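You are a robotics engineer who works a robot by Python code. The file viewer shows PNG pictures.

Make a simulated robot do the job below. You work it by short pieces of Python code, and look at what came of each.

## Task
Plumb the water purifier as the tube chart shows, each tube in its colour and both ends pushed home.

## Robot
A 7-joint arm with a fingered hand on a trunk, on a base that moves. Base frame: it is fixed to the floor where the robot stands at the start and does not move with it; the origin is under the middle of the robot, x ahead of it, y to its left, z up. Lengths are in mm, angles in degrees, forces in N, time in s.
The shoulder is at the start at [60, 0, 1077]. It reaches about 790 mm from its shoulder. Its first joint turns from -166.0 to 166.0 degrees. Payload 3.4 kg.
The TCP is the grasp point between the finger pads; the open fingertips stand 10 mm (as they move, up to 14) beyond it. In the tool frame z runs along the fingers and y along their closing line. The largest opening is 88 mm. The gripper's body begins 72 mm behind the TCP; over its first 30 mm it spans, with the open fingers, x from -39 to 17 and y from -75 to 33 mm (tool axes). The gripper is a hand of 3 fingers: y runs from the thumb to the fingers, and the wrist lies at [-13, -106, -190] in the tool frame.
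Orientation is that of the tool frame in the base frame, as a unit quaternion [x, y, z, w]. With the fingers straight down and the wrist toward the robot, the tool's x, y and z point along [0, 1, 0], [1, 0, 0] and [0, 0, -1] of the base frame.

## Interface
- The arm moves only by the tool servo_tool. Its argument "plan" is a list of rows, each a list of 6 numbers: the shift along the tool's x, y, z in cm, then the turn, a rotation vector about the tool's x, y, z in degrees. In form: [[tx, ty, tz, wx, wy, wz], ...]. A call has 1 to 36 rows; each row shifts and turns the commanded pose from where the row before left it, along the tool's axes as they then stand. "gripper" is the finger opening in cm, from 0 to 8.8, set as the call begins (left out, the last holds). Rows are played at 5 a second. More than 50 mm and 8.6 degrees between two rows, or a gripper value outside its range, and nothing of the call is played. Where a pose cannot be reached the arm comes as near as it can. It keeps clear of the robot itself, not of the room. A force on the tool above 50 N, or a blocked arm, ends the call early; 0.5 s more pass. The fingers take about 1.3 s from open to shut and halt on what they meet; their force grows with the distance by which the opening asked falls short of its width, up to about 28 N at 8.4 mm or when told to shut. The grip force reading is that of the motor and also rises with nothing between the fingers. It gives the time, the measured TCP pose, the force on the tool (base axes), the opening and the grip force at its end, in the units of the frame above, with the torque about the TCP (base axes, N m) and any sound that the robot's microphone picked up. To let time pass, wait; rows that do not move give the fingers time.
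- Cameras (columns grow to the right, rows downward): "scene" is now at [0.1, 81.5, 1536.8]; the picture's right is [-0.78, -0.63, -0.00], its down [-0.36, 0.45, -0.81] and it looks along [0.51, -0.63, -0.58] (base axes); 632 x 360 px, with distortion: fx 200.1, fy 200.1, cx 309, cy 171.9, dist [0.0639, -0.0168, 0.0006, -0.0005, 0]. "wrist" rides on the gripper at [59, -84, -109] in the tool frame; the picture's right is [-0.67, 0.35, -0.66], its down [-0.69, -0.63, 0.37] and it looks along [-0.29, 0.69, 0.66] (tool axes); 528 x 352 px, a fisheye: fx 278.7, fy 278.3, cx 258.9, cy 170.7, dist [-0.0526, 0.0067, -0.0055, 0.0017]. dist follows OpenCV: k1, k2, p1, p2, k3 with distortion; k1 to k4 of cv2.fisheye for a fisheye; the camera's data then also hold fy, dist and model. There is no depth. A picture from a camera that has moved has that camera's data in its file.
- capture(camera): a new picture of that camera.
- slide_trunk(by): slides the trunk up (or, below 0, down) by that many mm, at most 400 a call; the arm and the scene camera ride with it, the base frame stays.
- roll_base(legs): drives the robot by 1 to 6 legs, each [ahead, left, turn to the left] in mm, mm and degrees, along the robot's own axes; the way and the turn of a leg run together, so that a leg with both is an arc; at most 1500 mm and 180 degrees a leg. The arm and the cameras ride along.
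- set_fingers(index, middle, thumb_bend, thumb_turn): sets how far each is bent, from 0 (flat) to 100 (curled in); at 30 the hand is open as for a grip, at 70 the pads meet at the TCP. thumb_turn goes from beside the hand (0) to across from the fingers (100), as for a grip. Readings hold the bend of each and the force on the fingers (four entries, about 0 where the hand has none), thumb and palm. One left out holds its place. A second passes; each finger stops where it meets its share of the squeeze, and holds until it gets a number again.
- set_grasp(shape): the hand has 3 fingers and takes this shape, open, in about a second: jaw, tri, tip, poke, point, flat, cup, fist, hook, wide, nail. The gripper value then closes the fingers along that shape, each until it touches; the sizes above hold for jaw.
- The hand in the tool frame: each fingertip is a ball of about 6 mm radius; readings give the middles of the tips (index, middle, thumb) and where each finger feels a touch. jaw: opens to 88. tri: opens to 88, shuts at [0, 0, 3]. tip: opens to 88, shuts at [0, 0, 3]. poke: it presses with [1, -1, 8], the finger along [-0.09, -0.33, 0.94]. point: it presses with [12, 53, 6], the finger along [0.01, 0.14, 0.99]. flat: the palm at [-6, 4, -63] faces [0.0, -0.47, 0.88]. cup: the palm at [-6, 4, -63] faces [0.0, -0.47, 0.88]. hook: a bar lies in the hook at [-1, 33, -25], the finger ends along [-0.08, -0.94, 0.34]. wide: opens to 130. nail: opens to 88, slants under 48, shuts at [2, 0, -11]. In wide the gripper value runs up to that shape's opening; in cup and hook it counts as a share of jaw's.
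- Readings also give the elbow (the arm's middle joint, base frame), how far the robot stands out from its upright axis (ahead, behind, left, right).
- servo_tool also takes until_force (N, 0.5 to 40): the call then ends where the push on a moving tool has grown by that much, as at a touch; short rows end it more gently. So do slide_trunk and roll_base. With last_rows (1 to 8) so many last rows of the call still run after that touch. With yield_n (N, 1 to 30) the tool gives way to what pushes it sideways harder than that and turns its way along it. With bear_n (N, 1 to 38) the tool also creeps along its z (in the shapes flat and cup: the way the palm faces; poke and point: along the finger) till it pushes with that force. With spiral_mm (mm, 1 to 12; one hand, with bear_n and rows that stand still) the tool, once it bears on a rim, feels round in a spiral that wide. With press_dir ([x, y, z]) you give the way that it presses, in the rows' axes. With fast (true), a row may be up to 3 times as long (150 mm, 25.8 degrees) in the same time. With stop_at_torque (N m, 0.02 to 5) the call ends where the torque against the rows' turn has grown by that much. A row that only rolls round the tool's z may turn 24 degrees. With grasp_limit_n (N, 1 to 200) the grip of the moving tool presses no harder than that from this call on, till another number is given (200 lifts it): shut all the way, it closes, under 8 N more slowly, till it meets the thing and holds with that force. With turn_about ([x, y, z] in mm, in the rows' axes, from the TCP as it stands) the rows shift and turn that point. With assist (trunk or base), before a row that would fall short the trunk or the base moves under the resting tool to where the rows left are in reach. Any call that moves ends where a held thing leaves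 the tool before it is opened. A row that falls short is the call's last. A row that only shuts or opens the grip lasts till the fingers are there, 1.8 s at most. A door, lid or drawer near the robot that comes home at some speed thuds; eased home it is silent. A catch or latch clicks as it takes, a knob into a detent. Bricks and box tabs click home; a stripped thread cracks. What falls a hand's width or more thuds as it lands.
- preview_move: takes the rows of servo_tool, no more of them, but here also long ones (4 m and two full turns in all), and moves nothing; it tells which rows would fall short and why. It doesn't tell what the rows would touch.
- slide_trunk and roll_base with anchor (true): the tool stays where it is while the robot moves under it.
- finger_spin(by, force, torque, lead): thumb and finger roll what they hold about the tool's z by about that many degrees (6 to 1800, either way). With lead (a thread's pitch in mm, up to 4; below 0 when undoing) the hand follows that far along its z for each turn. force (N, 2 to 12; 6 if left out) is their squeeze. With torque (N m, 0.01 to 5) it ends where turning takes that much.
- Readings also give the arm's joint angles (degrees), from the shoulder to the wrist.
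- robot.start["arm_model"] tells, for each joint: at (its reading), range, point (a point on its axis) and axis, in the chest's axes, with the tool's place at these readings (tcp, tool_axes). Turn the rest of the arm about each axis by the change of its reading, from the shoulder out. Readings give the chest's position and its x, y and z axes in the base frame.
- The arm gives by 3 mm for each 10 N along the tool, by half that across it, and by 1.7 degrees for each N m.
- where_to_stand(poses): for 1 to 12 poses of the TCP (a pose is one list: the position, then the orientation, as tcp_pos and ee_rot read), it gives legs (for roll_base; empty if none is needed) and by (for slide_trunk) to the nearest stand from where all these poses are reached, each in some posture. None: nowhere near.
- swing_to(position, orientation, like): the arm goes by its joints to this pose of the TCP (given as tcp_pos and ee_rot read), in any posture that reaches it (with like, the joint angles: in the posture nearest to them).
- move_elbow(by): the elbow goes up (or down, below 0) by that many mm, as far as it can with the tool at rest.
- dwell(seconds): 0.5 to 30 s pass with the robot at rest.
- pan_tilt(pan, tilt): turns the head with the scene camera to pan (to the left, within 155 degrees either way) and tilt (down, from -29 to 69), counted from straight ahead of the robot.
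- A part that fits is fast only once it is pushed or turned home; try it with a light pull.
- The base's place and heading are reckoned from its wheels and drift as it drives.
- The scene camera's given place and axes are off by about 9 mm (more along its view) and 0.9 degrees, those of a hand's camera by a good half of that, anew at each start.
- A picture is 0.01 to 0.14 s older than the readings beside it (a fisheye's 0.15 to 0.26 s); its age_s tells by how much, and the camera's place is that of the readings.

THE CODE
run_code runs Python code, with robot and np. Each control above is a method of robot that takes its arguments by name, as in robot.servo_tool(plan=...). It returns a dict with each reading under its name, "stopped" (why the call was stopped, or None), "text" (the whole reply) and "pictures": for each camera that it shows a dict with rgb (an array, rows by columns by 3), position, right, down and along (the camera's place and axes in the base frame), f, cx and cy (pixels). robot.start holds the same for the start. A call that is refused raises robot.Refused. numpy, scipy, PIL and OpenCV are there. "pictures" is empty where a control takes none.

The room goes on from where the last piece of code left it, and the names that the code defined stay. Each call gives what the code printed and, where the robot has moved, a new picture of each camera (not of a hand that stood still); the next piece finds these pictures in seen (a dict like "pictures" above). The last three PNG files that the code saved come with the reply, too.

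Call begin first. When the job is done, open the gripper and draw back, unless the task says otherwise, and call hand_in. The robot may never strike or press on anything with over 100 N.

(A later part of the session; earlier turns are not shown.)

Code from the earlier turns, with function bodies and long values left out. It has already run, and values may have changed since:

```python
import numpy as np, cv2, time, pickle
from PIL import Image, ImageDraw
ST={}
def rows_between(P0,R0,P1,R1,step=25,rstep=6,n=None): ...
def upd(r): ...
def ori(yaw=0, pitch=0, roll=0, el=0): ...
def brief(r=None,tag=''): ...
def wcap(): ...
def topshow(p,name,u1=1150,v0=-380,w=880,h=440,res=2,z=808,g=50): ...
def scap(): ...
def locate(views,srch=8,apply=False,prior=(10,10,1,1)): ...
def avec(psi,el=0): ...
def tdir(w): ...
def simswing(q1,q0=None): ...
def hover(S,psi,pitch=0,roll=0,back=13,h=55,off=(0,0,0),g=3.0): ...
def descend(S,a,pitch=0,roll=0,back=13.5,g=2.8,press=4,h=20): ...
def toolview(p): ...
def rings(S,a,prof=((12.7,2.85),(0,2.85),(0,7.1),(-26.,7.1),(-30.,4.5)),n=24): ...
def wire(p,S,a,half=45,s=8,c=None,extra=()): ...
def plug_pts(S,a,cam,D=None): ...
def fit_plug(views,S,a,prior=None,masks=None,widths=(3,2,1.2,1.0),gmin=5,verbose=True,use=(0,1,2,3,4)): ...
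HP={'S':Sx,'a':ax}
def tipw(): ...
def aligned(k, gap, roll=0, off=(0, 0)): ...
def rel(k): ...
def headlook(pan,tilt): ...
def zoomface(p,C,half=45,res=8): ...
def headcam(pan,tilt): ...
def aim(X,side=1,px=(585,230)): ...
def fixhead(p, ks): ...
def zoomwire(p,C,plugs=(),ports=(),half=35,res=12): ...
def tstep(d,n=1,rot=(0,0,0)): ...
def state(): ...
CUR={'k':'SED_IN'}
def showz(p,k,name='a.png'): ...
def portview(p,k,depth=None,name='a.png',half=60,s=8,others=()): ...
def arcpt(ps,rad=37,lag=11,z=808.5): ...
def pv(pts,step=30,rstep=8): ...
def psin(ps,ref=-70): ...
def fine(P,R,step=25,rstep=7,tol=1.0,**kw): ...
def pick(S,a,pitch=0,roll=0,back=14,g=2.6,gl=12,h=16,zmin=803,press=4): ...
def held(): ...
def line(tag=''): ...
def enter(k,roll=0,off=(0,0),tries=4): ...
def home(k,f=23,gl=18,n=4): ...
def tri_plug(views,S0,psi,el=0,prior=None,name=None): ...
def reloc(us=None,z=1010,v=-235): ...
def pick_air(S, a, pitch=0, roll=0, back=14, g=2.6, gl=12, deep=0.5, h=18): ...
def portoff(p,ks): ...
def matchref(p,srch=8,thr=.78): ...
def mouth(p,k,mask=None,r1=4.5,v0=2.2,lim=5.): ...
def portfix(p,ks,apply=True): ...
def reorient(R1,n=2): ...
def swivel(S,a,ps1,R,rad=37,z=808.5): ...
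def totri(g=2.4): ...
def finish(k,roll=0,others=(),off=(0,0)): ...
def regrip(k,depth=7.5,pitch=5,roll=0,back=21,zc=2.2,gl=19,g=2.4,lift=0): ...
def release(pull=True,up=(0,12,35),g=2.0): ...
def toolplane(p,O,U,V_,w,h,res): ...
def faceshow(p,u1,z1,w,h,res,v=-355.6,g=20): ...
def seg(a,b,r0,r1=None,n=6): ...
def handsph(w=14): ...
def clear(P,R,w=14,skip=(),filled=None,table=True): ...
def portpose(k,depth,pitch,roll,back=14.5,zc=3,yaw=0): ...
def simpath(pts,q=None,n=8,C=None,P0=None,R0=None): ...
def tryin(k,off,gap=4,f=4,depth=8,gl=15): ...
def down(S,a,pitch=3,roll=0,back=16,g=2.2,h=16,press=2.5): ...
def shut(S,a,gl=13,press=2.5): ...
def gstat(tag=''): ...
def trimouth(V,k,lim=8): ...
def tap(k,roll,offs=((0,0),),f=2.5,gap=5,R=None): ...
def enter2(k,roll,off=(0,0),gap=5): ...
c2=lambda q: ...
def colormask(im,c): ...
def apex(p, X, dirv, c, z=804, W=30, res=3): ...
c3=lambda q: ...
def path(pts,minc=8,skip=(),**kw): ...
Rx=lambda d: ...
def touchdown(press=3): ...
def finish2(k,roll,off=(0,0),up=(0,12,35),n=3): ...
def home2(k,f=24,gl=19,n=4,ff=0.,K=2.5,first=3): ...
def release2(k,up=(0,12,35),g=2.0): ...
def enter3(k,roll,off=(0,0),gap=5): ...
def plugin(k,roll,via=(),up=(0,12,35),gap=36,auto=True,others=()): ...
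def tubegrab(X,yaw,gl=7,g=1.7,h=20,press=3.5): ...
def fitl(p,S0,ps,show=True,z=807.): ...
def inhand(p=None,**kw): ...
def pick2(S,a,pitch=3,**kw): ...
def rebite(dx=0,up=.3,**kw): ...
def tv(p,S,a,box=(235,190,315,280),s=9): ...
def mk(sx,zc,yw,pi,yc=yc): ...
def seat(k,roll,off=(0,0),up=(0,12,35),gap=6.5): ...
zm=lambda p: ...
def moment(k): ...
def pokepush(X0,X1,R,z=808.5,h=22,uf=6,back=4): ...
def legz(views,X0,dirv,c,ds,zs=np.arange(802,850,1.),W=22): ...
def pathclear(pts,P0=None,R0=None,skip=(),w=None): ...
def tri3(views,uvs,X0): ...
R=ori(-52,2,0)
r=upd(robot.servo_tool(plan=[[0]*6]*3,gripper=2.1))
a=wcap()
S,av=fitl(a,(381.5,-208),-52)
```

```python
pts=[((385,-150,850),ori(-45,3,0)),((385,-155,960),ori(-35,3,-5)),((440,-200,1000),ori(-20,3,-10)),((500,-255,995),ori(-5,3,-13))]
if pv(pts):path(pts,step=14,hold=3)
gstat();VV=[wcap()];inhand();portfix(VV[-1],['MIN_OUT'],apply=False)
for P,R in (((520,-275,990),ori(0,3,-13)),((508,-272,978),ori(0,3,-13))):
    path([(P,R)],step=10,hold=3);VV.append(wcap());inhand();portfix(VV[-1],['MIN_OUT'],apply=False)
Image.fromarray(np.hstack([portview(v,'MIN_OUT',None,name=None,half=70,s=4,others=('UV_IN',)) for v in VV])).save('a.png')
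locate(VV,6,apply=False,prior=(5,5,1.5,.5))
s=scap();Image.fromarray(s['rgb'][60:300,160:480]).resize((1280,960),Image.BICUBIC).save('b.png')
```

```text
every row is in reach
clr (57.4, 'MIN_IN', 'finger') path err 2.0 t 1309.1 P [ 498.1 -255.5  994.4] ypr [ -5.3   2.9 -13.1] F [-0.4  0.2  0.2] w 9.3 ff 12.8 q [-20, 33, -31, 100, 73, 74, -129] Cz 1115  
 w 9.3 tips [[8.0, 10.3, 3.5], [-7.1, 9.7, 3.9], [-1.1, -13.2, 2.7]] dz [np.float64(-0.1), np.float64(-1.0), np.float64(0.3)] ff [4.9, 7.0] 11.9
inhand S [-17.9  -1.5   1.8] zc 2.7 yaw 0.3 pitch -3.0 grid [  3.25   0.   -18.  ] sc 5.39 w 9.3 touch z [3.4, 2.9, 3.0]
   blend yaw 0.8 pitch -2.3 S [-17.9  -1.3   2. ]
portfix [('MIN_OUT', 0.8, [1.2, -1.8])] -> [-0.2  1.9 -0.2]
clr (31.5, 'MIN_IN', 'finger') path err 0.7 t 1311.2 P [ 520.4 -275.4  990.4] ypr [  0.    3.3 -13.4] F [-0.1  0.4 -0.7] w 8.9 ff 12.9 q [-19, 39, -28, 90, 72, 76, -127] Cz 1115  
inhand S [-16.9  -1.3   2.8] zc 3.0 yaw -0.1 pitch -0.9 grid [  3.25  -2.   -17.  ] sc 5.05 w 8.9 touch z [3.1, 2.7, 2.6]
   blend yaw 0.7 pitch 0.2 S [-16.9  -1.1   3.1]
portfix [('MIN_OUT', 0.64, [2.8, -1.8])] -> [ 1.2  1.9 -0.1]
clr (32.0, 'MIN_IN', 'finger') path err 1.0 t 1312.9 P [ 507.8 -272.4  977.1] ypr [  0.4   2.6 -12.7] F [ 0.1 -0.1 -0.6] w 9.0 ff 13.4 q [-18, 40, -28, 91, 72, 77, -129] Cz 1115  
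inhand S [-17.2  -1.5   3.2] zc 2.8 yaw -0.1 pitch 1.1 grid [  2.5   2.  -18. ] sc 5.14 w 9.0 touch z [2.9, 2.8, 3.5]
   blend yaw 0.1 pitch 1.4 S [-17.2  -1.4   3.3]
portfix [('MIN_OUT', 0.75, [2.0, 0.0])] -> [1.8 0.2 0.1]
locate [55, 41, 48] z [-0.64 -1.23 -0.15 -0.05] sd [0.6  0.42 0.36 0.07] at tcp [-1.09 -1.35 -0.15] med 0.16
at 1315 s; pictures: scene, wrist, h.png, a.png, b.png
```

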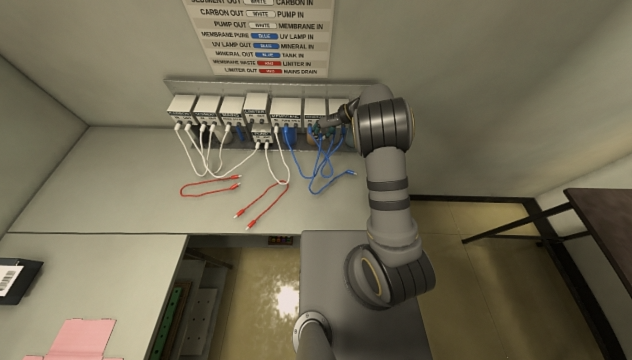

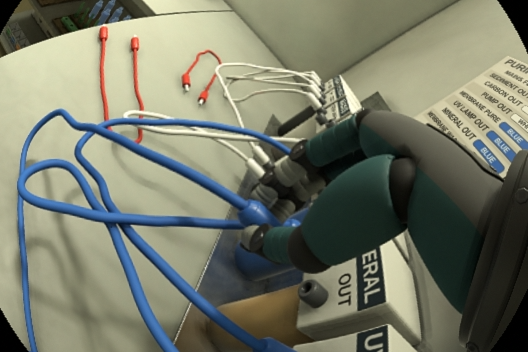

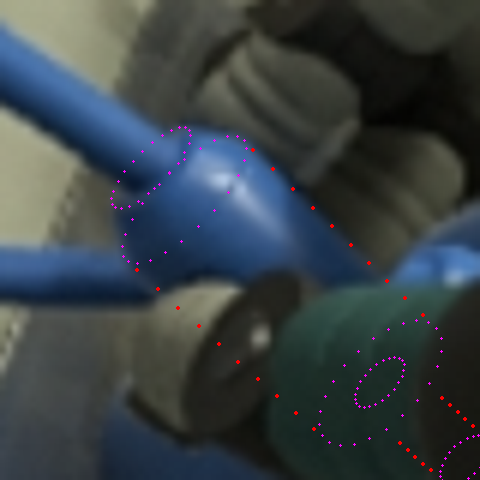

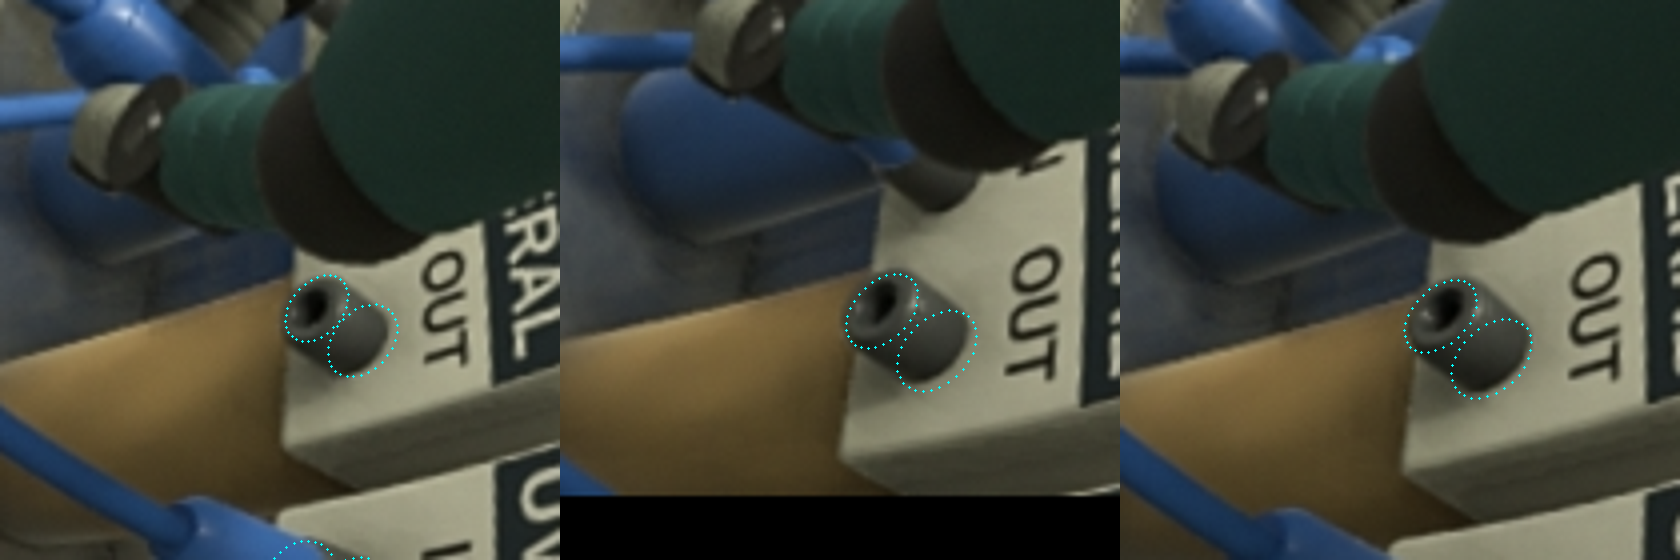

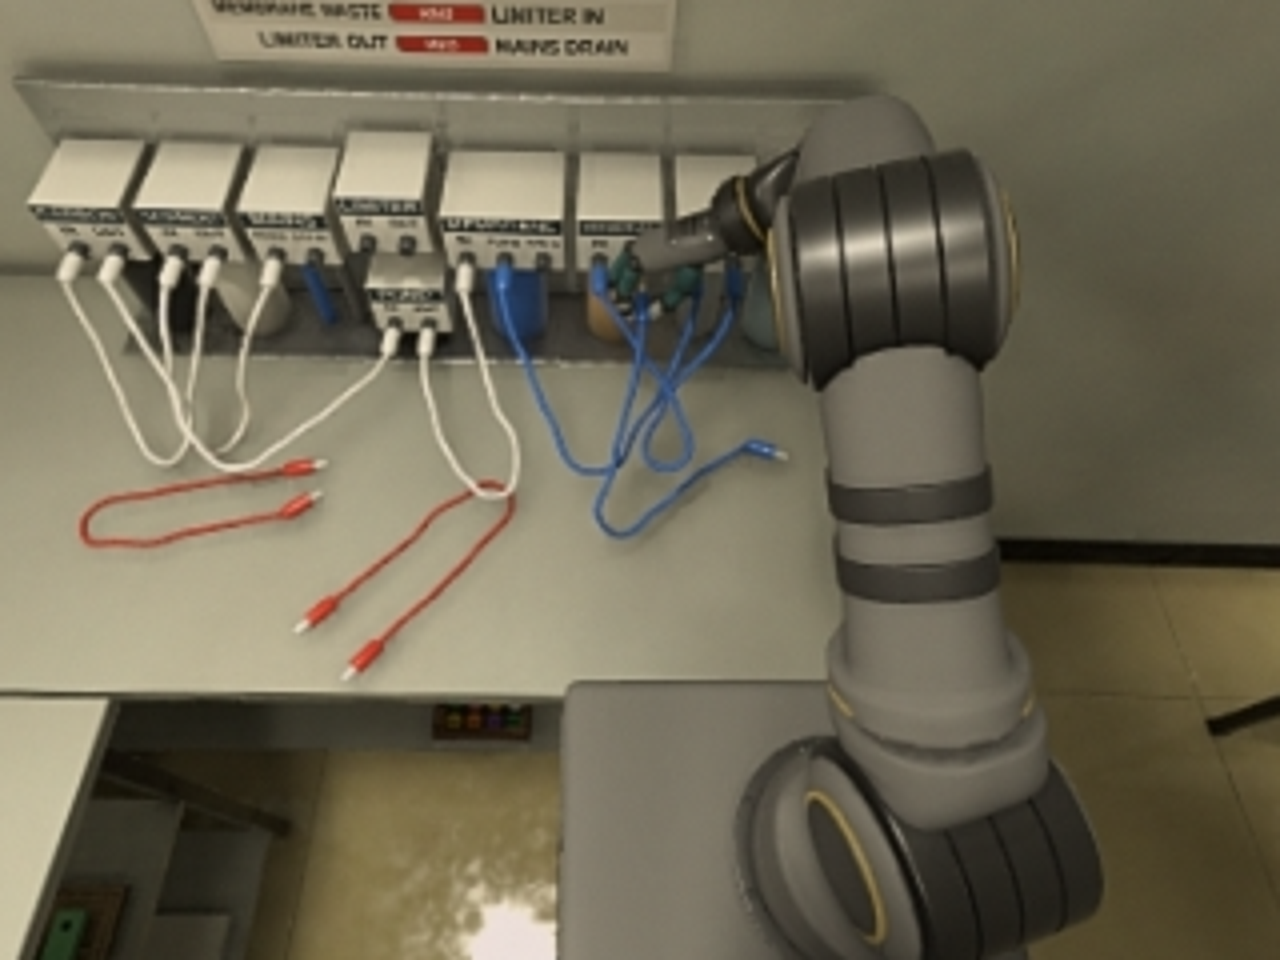

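```python
locate(VV,6,apply=True,prior=(5,5,1.5,.5))
k='MIN_OUT';CUR['k']=k
print(clear(*aligned(k,-16,-13),skip=[k]))
P,R=aligned(k,10,-13)
path([(P+[0,4,14],R),(P,R)],step=8,hold=2,minc=4);gstat();wcap();inhand()
ok=seat(k,-13,(0,0));print(ok)
```

```text
locate [55, 41, 48] z [-0.64 -1.23 -0.15 -0.05] sd [0.6  0.42 0.36 0.07] at tcp [-1.09 -1.35 -0.15] med 0.16
[(9.3, 'MIN_IN', 'finger'), (11.8, 'head489', 'finger'), (12.5, 'UV_IN', 'thumb')]
clr (10.8, 'MIN_IN', 'finger') path err 2.4 t 1319.3 P [ 511.  -297.7  964.5] ypr [ -0.4   1.8 -13.2] F [ 0.3 -0.2 -0.2] w 9.6 ff 12.9 q [-16, 47, -26, 82, 73, 78, -126] Cz 1115  
 w 9.6 tips [[7.4, 9.2, 2.9], [-7.9, 10.7, 3.9], [-0.5, -12.5, 2.4]] dz [np.float64(0.1), np.float64(-0.6), np.float64(0.8)] ff [5.5, 6.4] 11.8
inhand S [-17.8  -1.2   2.3] zc 2.9 yaw 0.2 pitch -1.9 grid [  3.25   0.   -18.  ] sc 5.66 w 9.6 touch z [3.0, 3.3, 3.2]
   blend yaw 1.5 pitch -0.2 S [-17.8  -0.8   2.8]
pre t 1319.9 tip [-0.1  6.7 -0.3] F [-0.8 -0.6 -0.6] T [-0.03 -0.02  0.  ] w 9.6 x [7.4, -7.9, -0.5]  
in  t 1322.3 tip [-0.6 -2.7 -0.2] F [-0.3 -0.2 -0.8] T [0.01 0.   0.01] w 9.6 x [7.4, -7.9, -0.5] stopped in row 9: the force on the tool  
adj [-0.  0. -0.] t 1323.3 tip [ 0.9 -2.8 -0.4] F [1.4 3.6 0.1] T [0.01 0.02 0.02] w 9.6 x [7.4, -7.9, -0.5]  
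adj [0.9 0.  0.1] t 1324.4 tip [ 0.3 -4.5 -0. ] F [ 1.   3.9 -0.4] T [ 0.02  0.02 -0.03] w 9.6 x [7.4, -6.6, 1.5]  
entered True
 w 9.6 tips [[7.4, 9.2, 2.9], [-6.6, 9.5, 2.5], [1.5, -12.6, 3.0]] dz [np.float64(-0.1), np.float64(0.9), np.float64(0.1)] ff [5.9, 6.0] 11.5
push [-0.7  0.  -0.4] t 1325.7 tip [ 1.2 -7.5 -1.1] F [ 1.2 15.2 -0.8] T [0.01 0.01 0.06] w 9.3 x [7.4, -8.2, 2.1]  
    M [-0.05  0.02  0.06]
push [-0.9 -0.  -0.7] t 1326.7 tip [ -0.5 -13.5  -2.4] F [ 1.3 12.3  0.8] T [-0.   -0.04  0.05] w 9.3 x [7.4, -8.2, 1.1]  snap
    M [ 0.   -0.04  0.02]
snap True
 w 9.3 tips [[7.4, 9.2, 2.9], [-8.2, 9.1, 3.1], [1.1, -11.2, 2.2]] dz [np.float64(-0.2), np.float64(-0.1), np.float64(-0.1)] ff [7.9, 9.5] 16.8
ease t 1327.5 tip [ -0.5 -12.9  -0.6] F [0.6 6.8 0.7] T [-0.    0.01  0.02] w 9.2 x [5.9, -8.2, 0.3]  
pull t 1328.7 tip [ -0.9 -10.7   0.2] F [-0.6 -5.2 -0.7] T [ 0.    0.   -0.08] w 8.1 x [5.9, -8.2, -3.1]  
open t 1330.9 tip [ -1.5 -10.4  -1.2] F [-0.2  1.1 -0.5] T [-0.03 -0.02 -0.02] w 19.9 x [7.0, -7.0, -0.4]  
True
at 1333 s; pictures: scene, wrist, h.png, a.png
```

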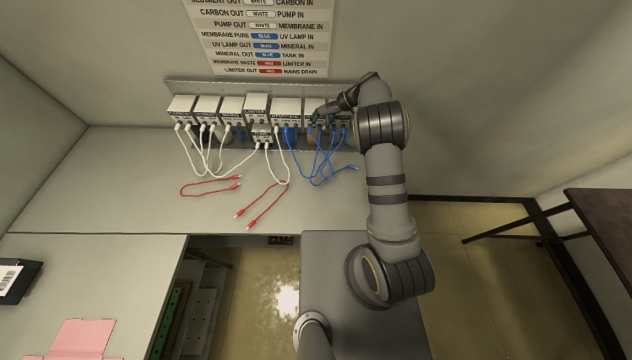

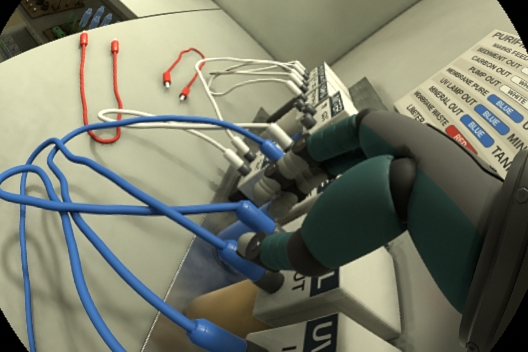

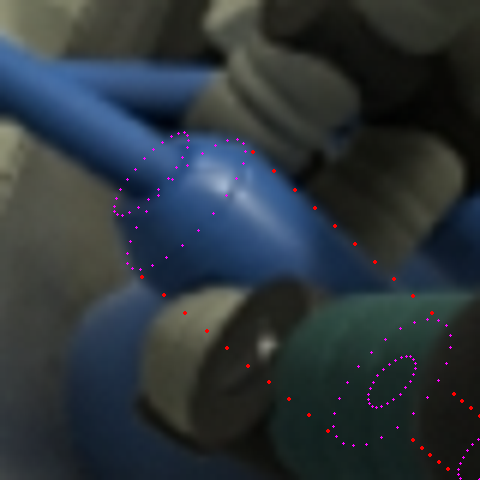

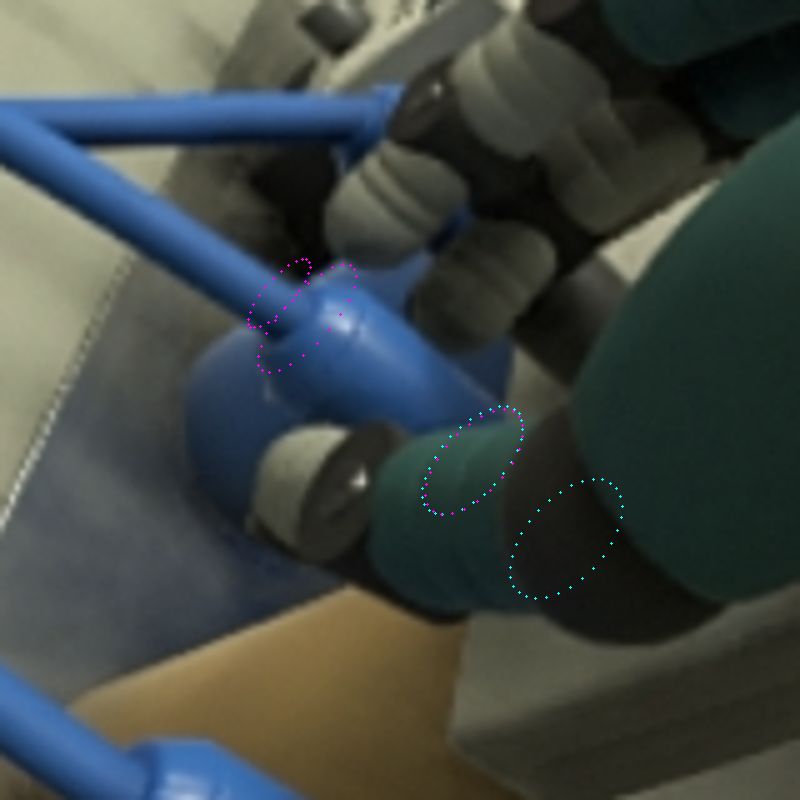

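```python
topshow(scap(),'a.png',u1=620,v0=-380,w=360,h=300,res=3)
pts=[((480,-280,1030),ori(-10,0,-10)),((350,-255,1020),ori(-60,0,-10)),((318,-255,870),ori(-100,0,0))]
if pv(pts):path(pts,step=22,hold=3)
a=wcap();topshow(a,'b.png',u1=480,v0=-340,w=220,h=200,res=4.5,z=807,g=20)
```

```text
every row is in reach
clr (29.5, 'MIN_OUT', 'thumb') path err 1.4 t 1337.1 P [ 318.7 -255.7  869.1] ypr [-99.9  -0.   -0.1] F [-0.  -1.  -0.1] w 20.0 ff 0.1 q [-25, 37, -37, 124, 131, 19, -116] Cz 1114
at 1337 s; pictures: scene, wrist, a.png, b.png
```

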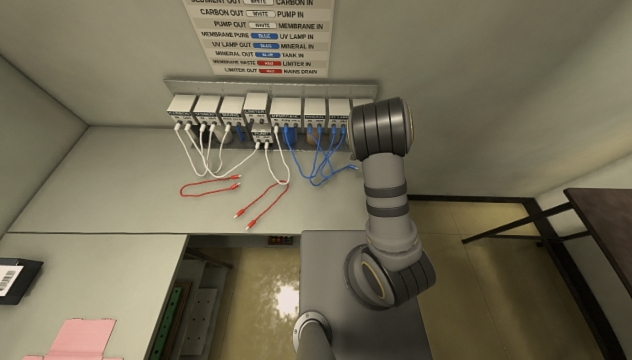

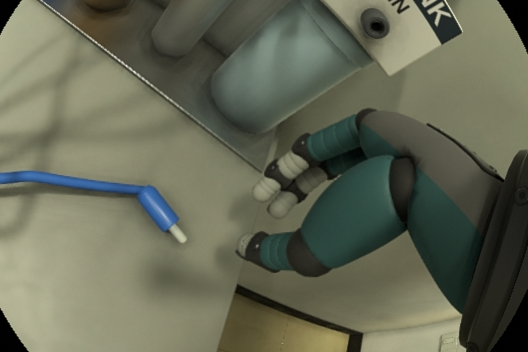

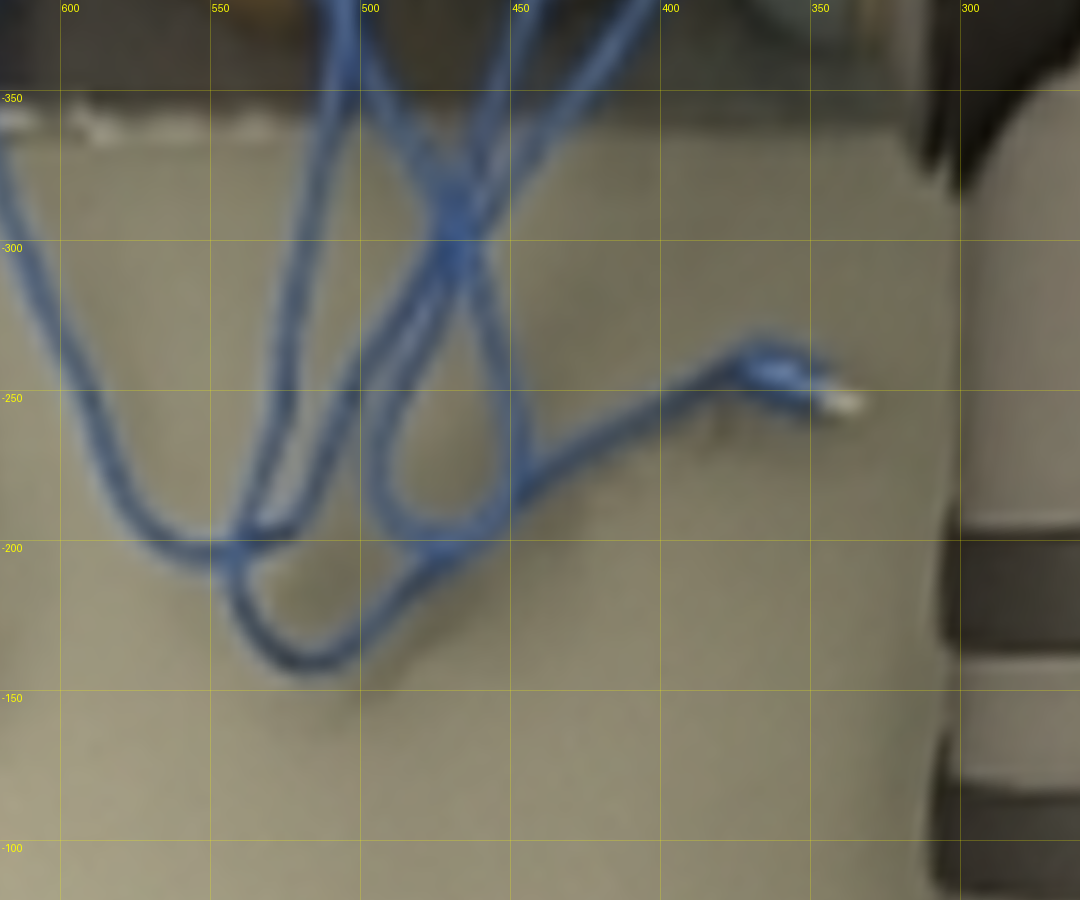

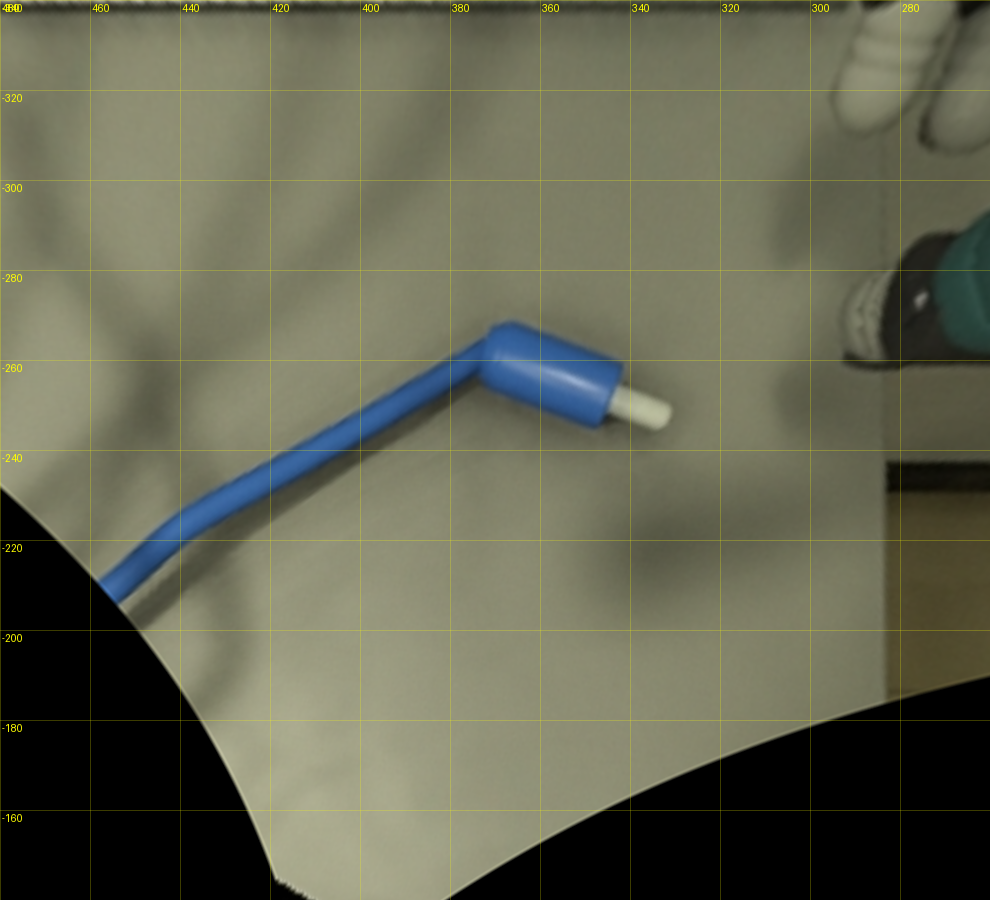

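```python
path([((335,-262,852),ori(-88,0,0))],step=15,hold=3)
a=wcap();S,av=fitl(a,(345,-252),-109)
G=S-av*17.5;a2=avec(-86);S2=G+a2*18
if np.linalg.norm(S[:2]-[345,-252])<3 and pv([(G+[0,0,3],ori(-86,2,0))]):
    ok=pick2(S2,a2,pitch=2,back=18,g=2.8);print(ok)
    Image.fromarray(tv(toolview(ST['wrist']),HP['S'],HP['a'])).save('a.png')
```

```text
clr (53.8, 'TANK', 'finger') path err 1.7 t 1338.2 P [ 335.5 -260.4  852.1] ypr [-88.1  -0.2   0.4] F [ 0.7  0.  -0.3] w 20.0 ff 0.1 q [-22, 41, -35, 121, 124, 27, -119] Cz 1114  
fit S [ 343.99 -253.58  807.05] a [-0.935, 0.355, 0.001] psi,el [-110.8    0. ] n [[20, 10, 6, 3, 0]] rms 0.54
every row is in reach
touch z 808.3 [0.8 0.3 3.6] [0.3, 0.1, 0.0, 0.1, 3.1, 0.0] [[11.3, 20.6, 10.0], None, [2.2, -24.3, 9.7]]
plug in tool [-18.4  -1.    1.9]
shut t 1344.8 P [ 360.3 -260.7  810.2] ypr [-86.    1.8  -0.2] F [0.8 0.3 4. ] w 7.4 ff 12.8 q [-29, 51, -36, 120, 139, 31, -127] Cz 1115  
 w 7.4 tips [[6.5, 11.4, 3.9], [-6.9, 9.2, 2.6], [-0.1, -12.6, 2.7]] dz [np.float64(2.5), np.float64(0.4), np.float64(1.1)] ff [8.6, 6.0] 13.2
pred [-16.4  -1.9   3.7]
inhand S [-17.2  -0.9   4.9] zc 2.5 yaw -0.3 pitch 8.1 grid [  2.5   6.  -18. ] sc 4.91 w 7.4 touch z [4.5, 3.1, 3.1]
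   blend yaw -3.3 pitch 4.1 S [-17.2  -1.8   3.7]
 w 7.4 tips [[7.7, 11.1, 3.9], [-7.9, 9.2, 2.0], [-0.5, -11.8, 3.0]] dz [np.float64(0.6), np.float64(1.1), np.float64(0.1)] ff [7.4, 6.4] 13.9
True
at 1346 s; pictures: scene, wrist, f.png, h.png, a.png
```

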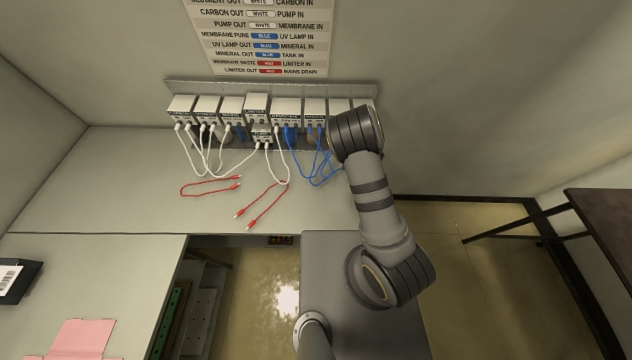

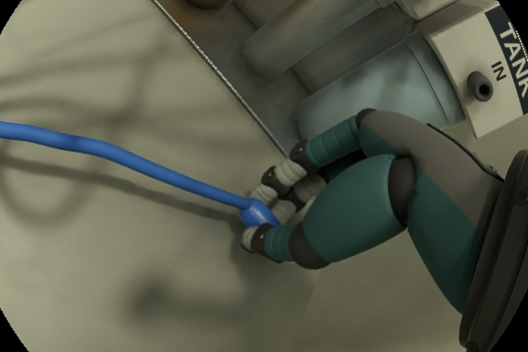

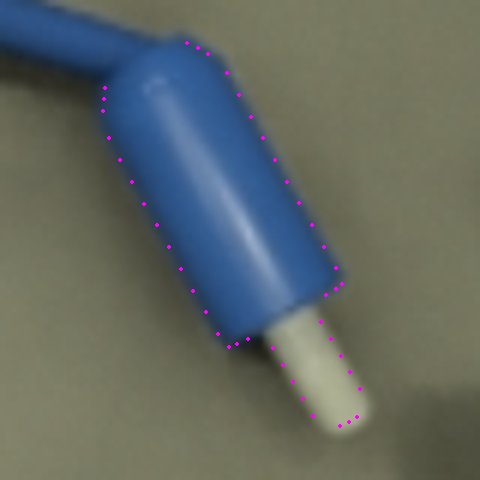

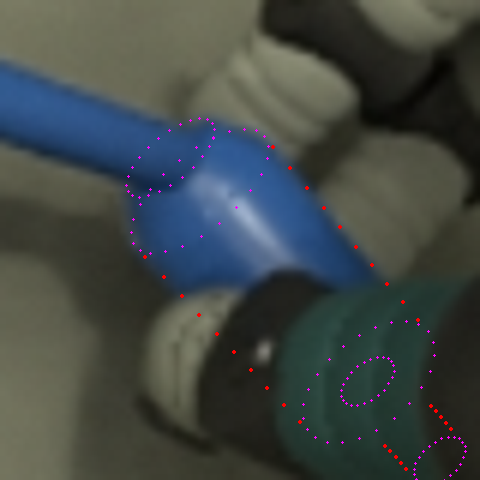

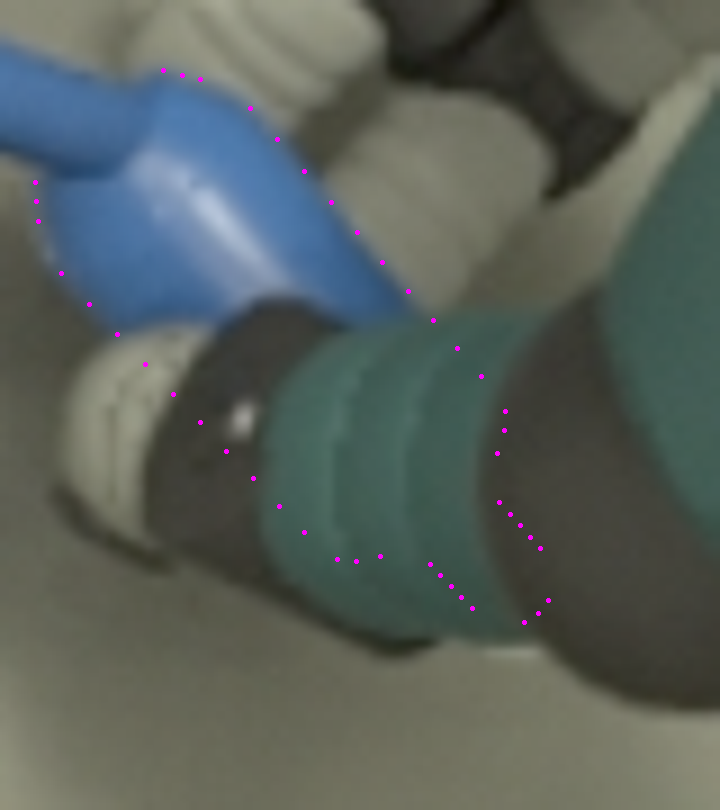

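```python
k='TANK';CUR['k']=k
pts=[((350,-225,835),ori(-60,3,0)),((360,-140,850),ori(-40,3,0)),((370,-140,985),ori(-30,3,0)),((350,-235,995),ori(-10,3,0)),((345,-268,985),ori(0,3,0))]
if pv(pts+[aligned(k,-16,0)]):path(pts,step=15,hold=3)
gstat();VV=[wcap()];inhand();portfix(VV[-1],[k],apply=False)
for P,R in (((360,-280,975),ori(0,3,0)),aligned(k,36,0)):
    path([(P,R)],step=10,hold=3);VV.append(wcap());inhand();portfix(VV[-1],[k],apply=False)
Image.fromarray(np.hstack([portview(v,k,None,name=None,half=70,s=4) for v in VV])).save('a.png')
s=scap();Image.fromarray(s['rgb'][60:300,160:480]).resize((1280,960),Image.BICUBIC).save('b.png')
```

```text
every row is in reach
clr (55.5, 'UV_OUT', 'finger') path err 2.0 t 1352.7 P [ 344.2 -269.6  984.1] ypr [0.1 2.6 0.3] F [ 0.4 -0.6 -0.4] w 7.0 ff 13.1 q [-14, 46, -47, 85, 65, 88, -136] Cz 1115  
 w 7.0 tips [[6.5, 10.1, 4.0], [-8.1, 8.5, 4.1], [-0.5, -11.8, 3.0]] dz [np.float64(-0.1), np.float64(-0.8), np.float64(-0.5)] ff [6.9, 7.7] 14.5
inhand S [-17.4  -1.2   2.7] zc 2.5 yaw 0.1 pitch 0.7 grid [  2.5   2.  -18. ] sc 5.69 w 7.0 touch z [3.9, 3.3, 2.5]
   blend yaw -1.5 pitch -1.4 S [-17.4  -1.7   2.1]
portfix [('TANK', 0.76, [-0.5, 0.5])] -> [-0.2 -0.5  0. ]
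clr (33.8, 'UV_OUT', 'finger') path err 2.5 t 1354.5 P [ 360.4 -277.6  974.8] ypr [-0.2  3.3 -0.4] F [-0.1 -0.3  0. ] w 7.0 ff 13.0 q [-14, 47, -45, 84, 66, 86, -135] Cz 1115  
inhand S [-17.5  -1.3   2.8] zc 2.7 yaw 0.0 pitch 0.5 grid [  2.5   2.  -18. ] sc 5.45 w 7.0 touch z [4.2, 2.5, 3.6]
   blend yaw -1.4 pitch -1.5 S [-17.5  -1.7   2.2]
portfix [('TANK', 0.76, [0.5, -0.5])] -> [ 0.2  0.5 -0. ]
clr (39.1, 'UV_OUT', 'finger') path err 1.0 t 1355.8 P [ 341.3 -274.   962.6] ypr [ 1.6 -1.4  0.3] F [-0.3 -0.5 -0.6] w 7.0 ff 13.0 q [-11, 52, -45, 77, 65, 92, -134] Cz 1115  
inhand S [-17.6  -1.3   2.8] zc 2.6 yaw 0.2 pitch 0.5 grid [  2.5   2.  -18. ] sc 5.93 w 7.0 touch z [2.5, 3.4, 2.8]
   blend yaw -1.3 pitch -1.6 S [-17.6  -1.7   2.1]
portfix [('TANK', 0.72, [-2.2, 0.5])] -> [-1.8 -0.6 -0. ]
at 1356 s; pictures: scene, wrist, h.png, a.png, b.png
```

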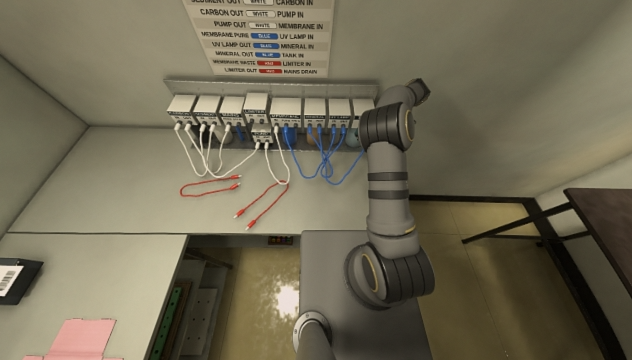

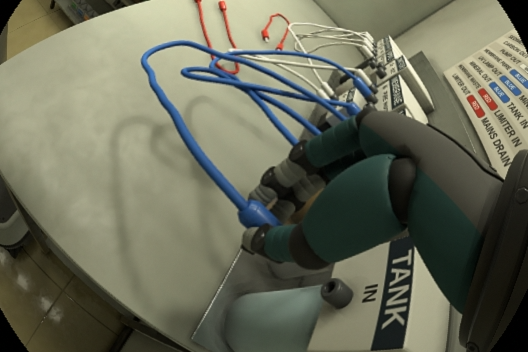

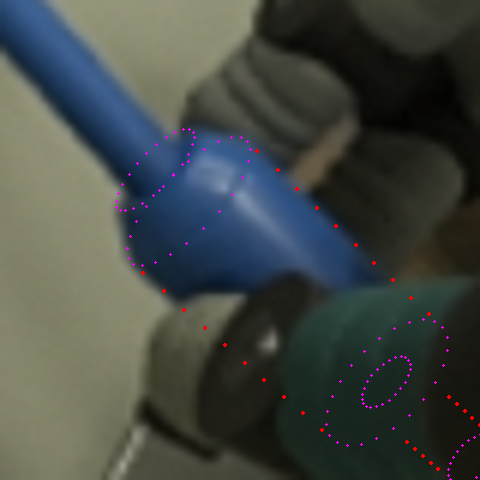

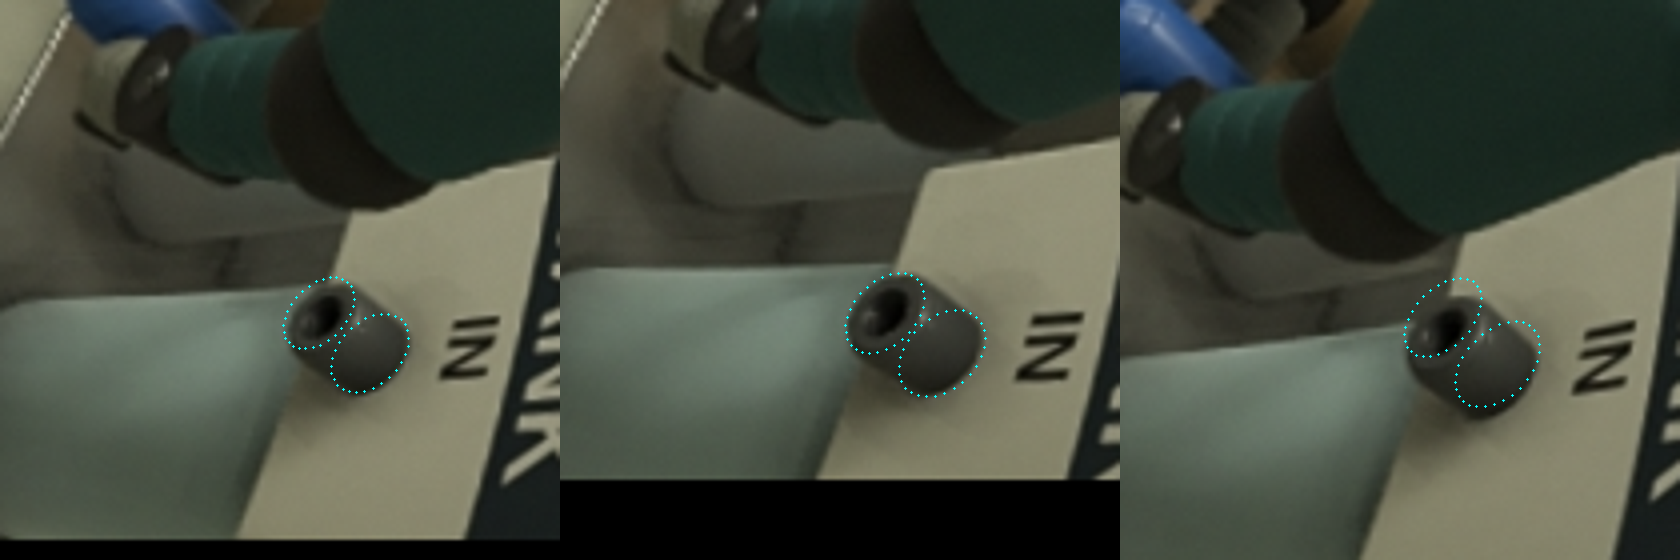

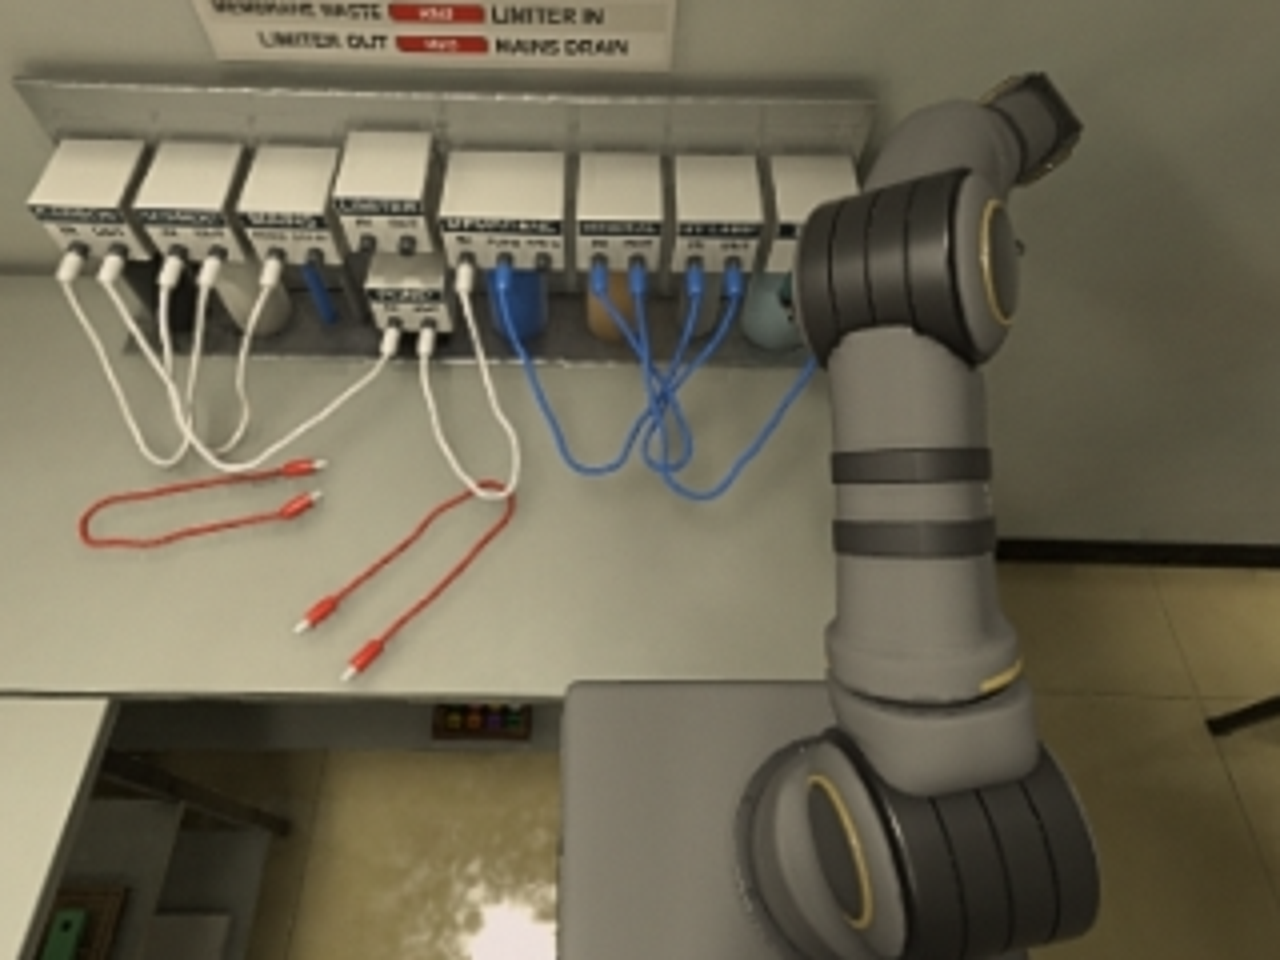

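```python
print(clear(*aligned(k,-16,0),skip=[k]))
ok=seat(k,0,(-.6,0));print(ok)
```

```text
[(9.1, 'head296', 'finger'), (21.4, 'head394', 'finger'), (29.0, 'can339', 'finger')]
pre t 1357.6 tip [0.1 6.1 0.9] F [-0.  -0.5 -0.1] T [-0.03 -0.   -0.02] w 7.0 x [7.1, -6.6, -0.2]  
in  t 1360.2 tip [-1.6 -3.2  0.3] F [ 1.1  1.9 -0.3] T [ 0.01 -0.03  0.03] w 7.4 x [7.2, -6.4, -0.4] stopped in row 9: the force on the tool  
adj [ 0.7  0.  -0.2] t 1361.4 tip [-1.2 -3.5  0. ] F [ 1.   3.4 -0.6] T [0.04 0.03 0.  ] w 7.7 x [8.0, -6.6, -0.4]  
adj [ 0.6  0.  -0.4] t 1362.5 tip [ 0.9 -4.6  0.7] F [ 0.6  4.9 -1.9] T [0.08 0.02 0.01] w 7.8 x [8.0, -6.6, 1.6]  
adj [ 0.4  0.  -1.1] t 1363.6 tip [ 1.2 -6.2 -1.6] F [ 0.6  4.3 -0.3] T [ 0.02  0.01 -0.01] w 8.0 x [8.0, -6.6, 1.6]  
entered True
 w 8.0 tips [[8.0, 9.5, 2.7], [-6.6, 8.1, 3.4], [1.6, -12.8, 2.9]] dz [np.float64(0.7), np.float64(-0.6), np.float64(-0.2)] ff [6.4, 7.3] 13.8
push [-1.3 -0.   0.1] t 1365.3 tip [ -1.1 -14.5  -0.3] F [ 1.4 10.8 -0.6] T [ 0.03 -0.01  0.02] w 6.4 x [9.4, -6.2, 2.1]  
    M [-0.   -0.01 -0.  ]
push [ 0.  -0.  -0.1] t 1366.2 tip [ -0.8 -14.3  -1.1] F [ 0.2 15.5 -0.1] T [0.04 0.01 0.03] w 6.4 x [9.4, -6.7, 2.7]  snap
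    M [0.01 0.01 0.03]
snap True
 w 6.4 tips [[9.4, 11.0, 4.6], [-6.7, 9.0, 3.0], [2.7, -12.3, 2.8]] dz [np.float64(-1.6), np.float64(0.0), np.float64(0.0)] ff [7.3, 10.5] 18.1
ease t 1366.9 tip [ -1.1 -14.2  -1.3] F [-0.5  8.5  1.4] T [-0.01 -0.    0.  ] w 6.4 x [8.2, -6.7, 1.4]  
pull t 1367.9 tip [ -2.1 -13.5  -1.3] F [-1.5 -5.3  0.9] T [-0.01  0.03 -0.06] w 6.0 x [7.0, -6.8, -0.9]  
open t 1370.2 tip [ -1.1 -11.    0.1] F [-0.3  0.4  0.6] T [ 0.01 -0.04 -0.01] w 21.1 x [7.6, -7.6, -1.2]  
True
at 1371 s; pictures: scene, wrist, a.png
```

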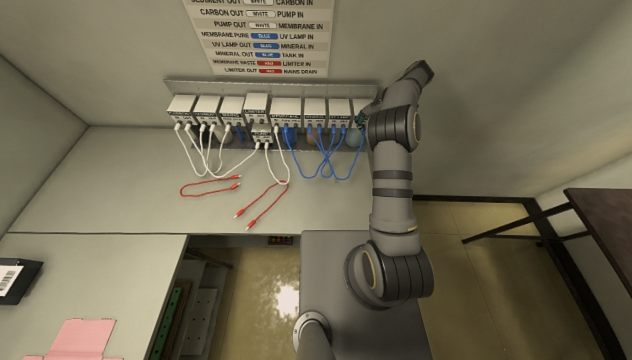

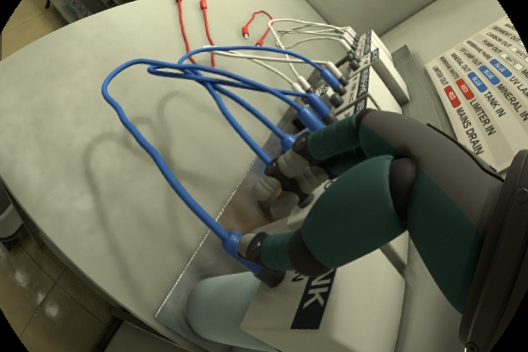

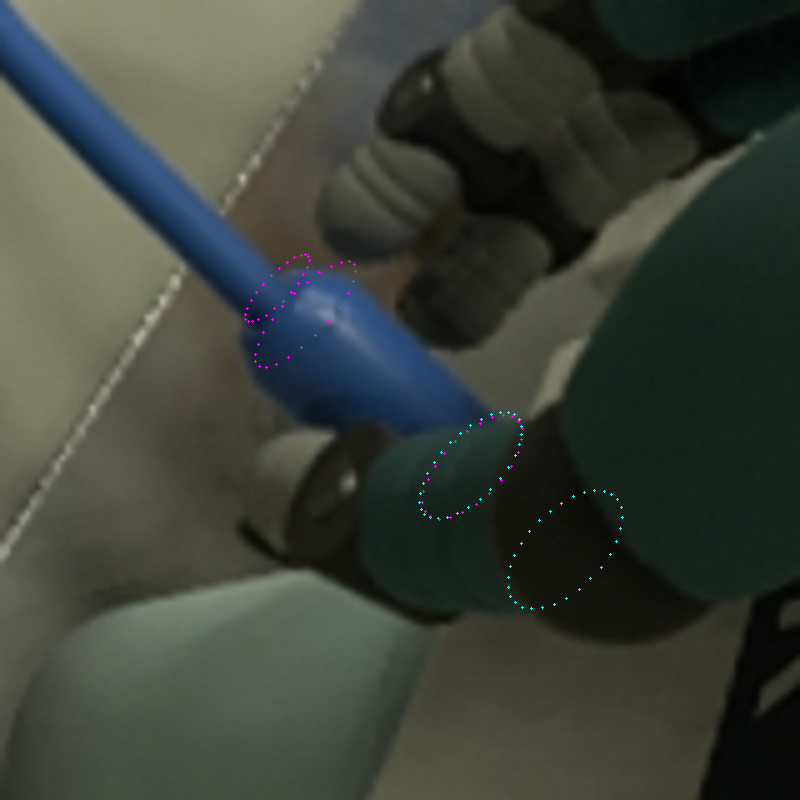

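```python
path([((335,-285,1030),ori(-10,0,-10)),((300,-260,1040),ori(-25,0,-25))],step=20,hold=3)
a=wcap();Image.fromarray(np.clip((a['rgb']/255.)**.8*255,0,255).astype(np.uint8)).resize((1584,1056),Image.BICUBIC).save('a.png')
for cu in (480,540,600):
    C=ST['C'].copy();C[0]=cu;print('C',cu)
    P0=ST['P']+[cu-ST['C'][0],0,0]
    pts=[((cu+130,-150,1040),ori(0,0,0)),((760,-70,1020),ori(70,0,0)),((765,10,880),ori(140,0,0)),((755,0,810),ori(140,3,0))]
    simpath(pts,C=C,P0=P0)
```

```text
clr (29.7, 'TANK', 'finger') path err 1.0 t 1373.4 P [ 300.5 -260.  1040.8] ypr [-24.8  -0.1 -24.8] F [ 0.1 -0.2  0.9] w 21.1 ff 0.0 q [3, 39, -42, 92, 81, 96, -130] Cz 1116  
C 480
[ 610. -150. 1040.] q [ -42    7  -41  118   47   64 -112] maxstep 6 err 0.0 elbow [ 399.  116. 1372.] wrist [ 399. -163. 1230.]
[ 760.  -70. 1020.] q [ -53   27  -23   94   38   88 -139] maxstep 4 err 0.0 elbow [ 489.   76. 1333.] wrist [ 630. -174. 1210.]
[765.  10. 880.] q [ -50   44   10   96    0   77 -169] maxstep 11 err 0.0 elbow [ 540.   50. 1281.] wrist [ 749.  -48. 1070.]
[755.   0. 810.] q [ -41   55   17   93   -8   70 -169] maxstep 2 err 0.2 elbow [ 542.    8. 1237.] wrist [ 733.  -66. 1000.]
C 540
[ 670. -150. 1040.] q [ -42    7  -41  118   47   64 -112] maxstep 6 err 0.0 elbow [ 399.  116. 1372.] wrist [ 399. -163. 1230.]
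[ 760.  -70. 1020.] q [ -51   21  -26  104   34   87 -146] maxstep 5 err 0.0 elbow [ 463.   85. 1348.] wrist [ 570. -174. 1210.]
[765.  10. 880.] q [ -38   37   18  110   -7   71 -169] maxstep 12 err 0.0 elbow [ 500.   37. 1304.] wrist [ 689.  -48. 1070.]
[755.   0. 810.] q [ -31   50   21  107  -14   64 -169] maxstep 2 err 0.2 elbow [ 506.   -7. 1258.] wrist [ 673.  -66. 1000.]
C 600
[ 730. -150. 1040.] q [ -42    7  -41  118   47   64 -112] maxstep 6 err 0.0 elbow [ 399.  116. 1372.] wrist [ 399. -163. 1230.]
[ 760.  -70. 1020.] q [ -47   16  -30  111   29   88 -153] maxstep 6 err 0.0 elbow [ 440.   92. 1358.] wrist [ 510. -174. 1210.]
[765.  10. 880.] q [ -24   32   25  122  -13   67 -169] maxstep 17 err 0.1 elbow [ 459.   30. 1320.] wrist [ 629.  -48. 1070.]
[755.   0. 810.] q [ -21   46   24  118  -21   59 -169] maxstep 2 err 0.2 elbow [ 468.  -18. 1273.] wrist [ 613.  -66. 1000.]
at 1373 s; pictures: scene, wrist, a.png
```

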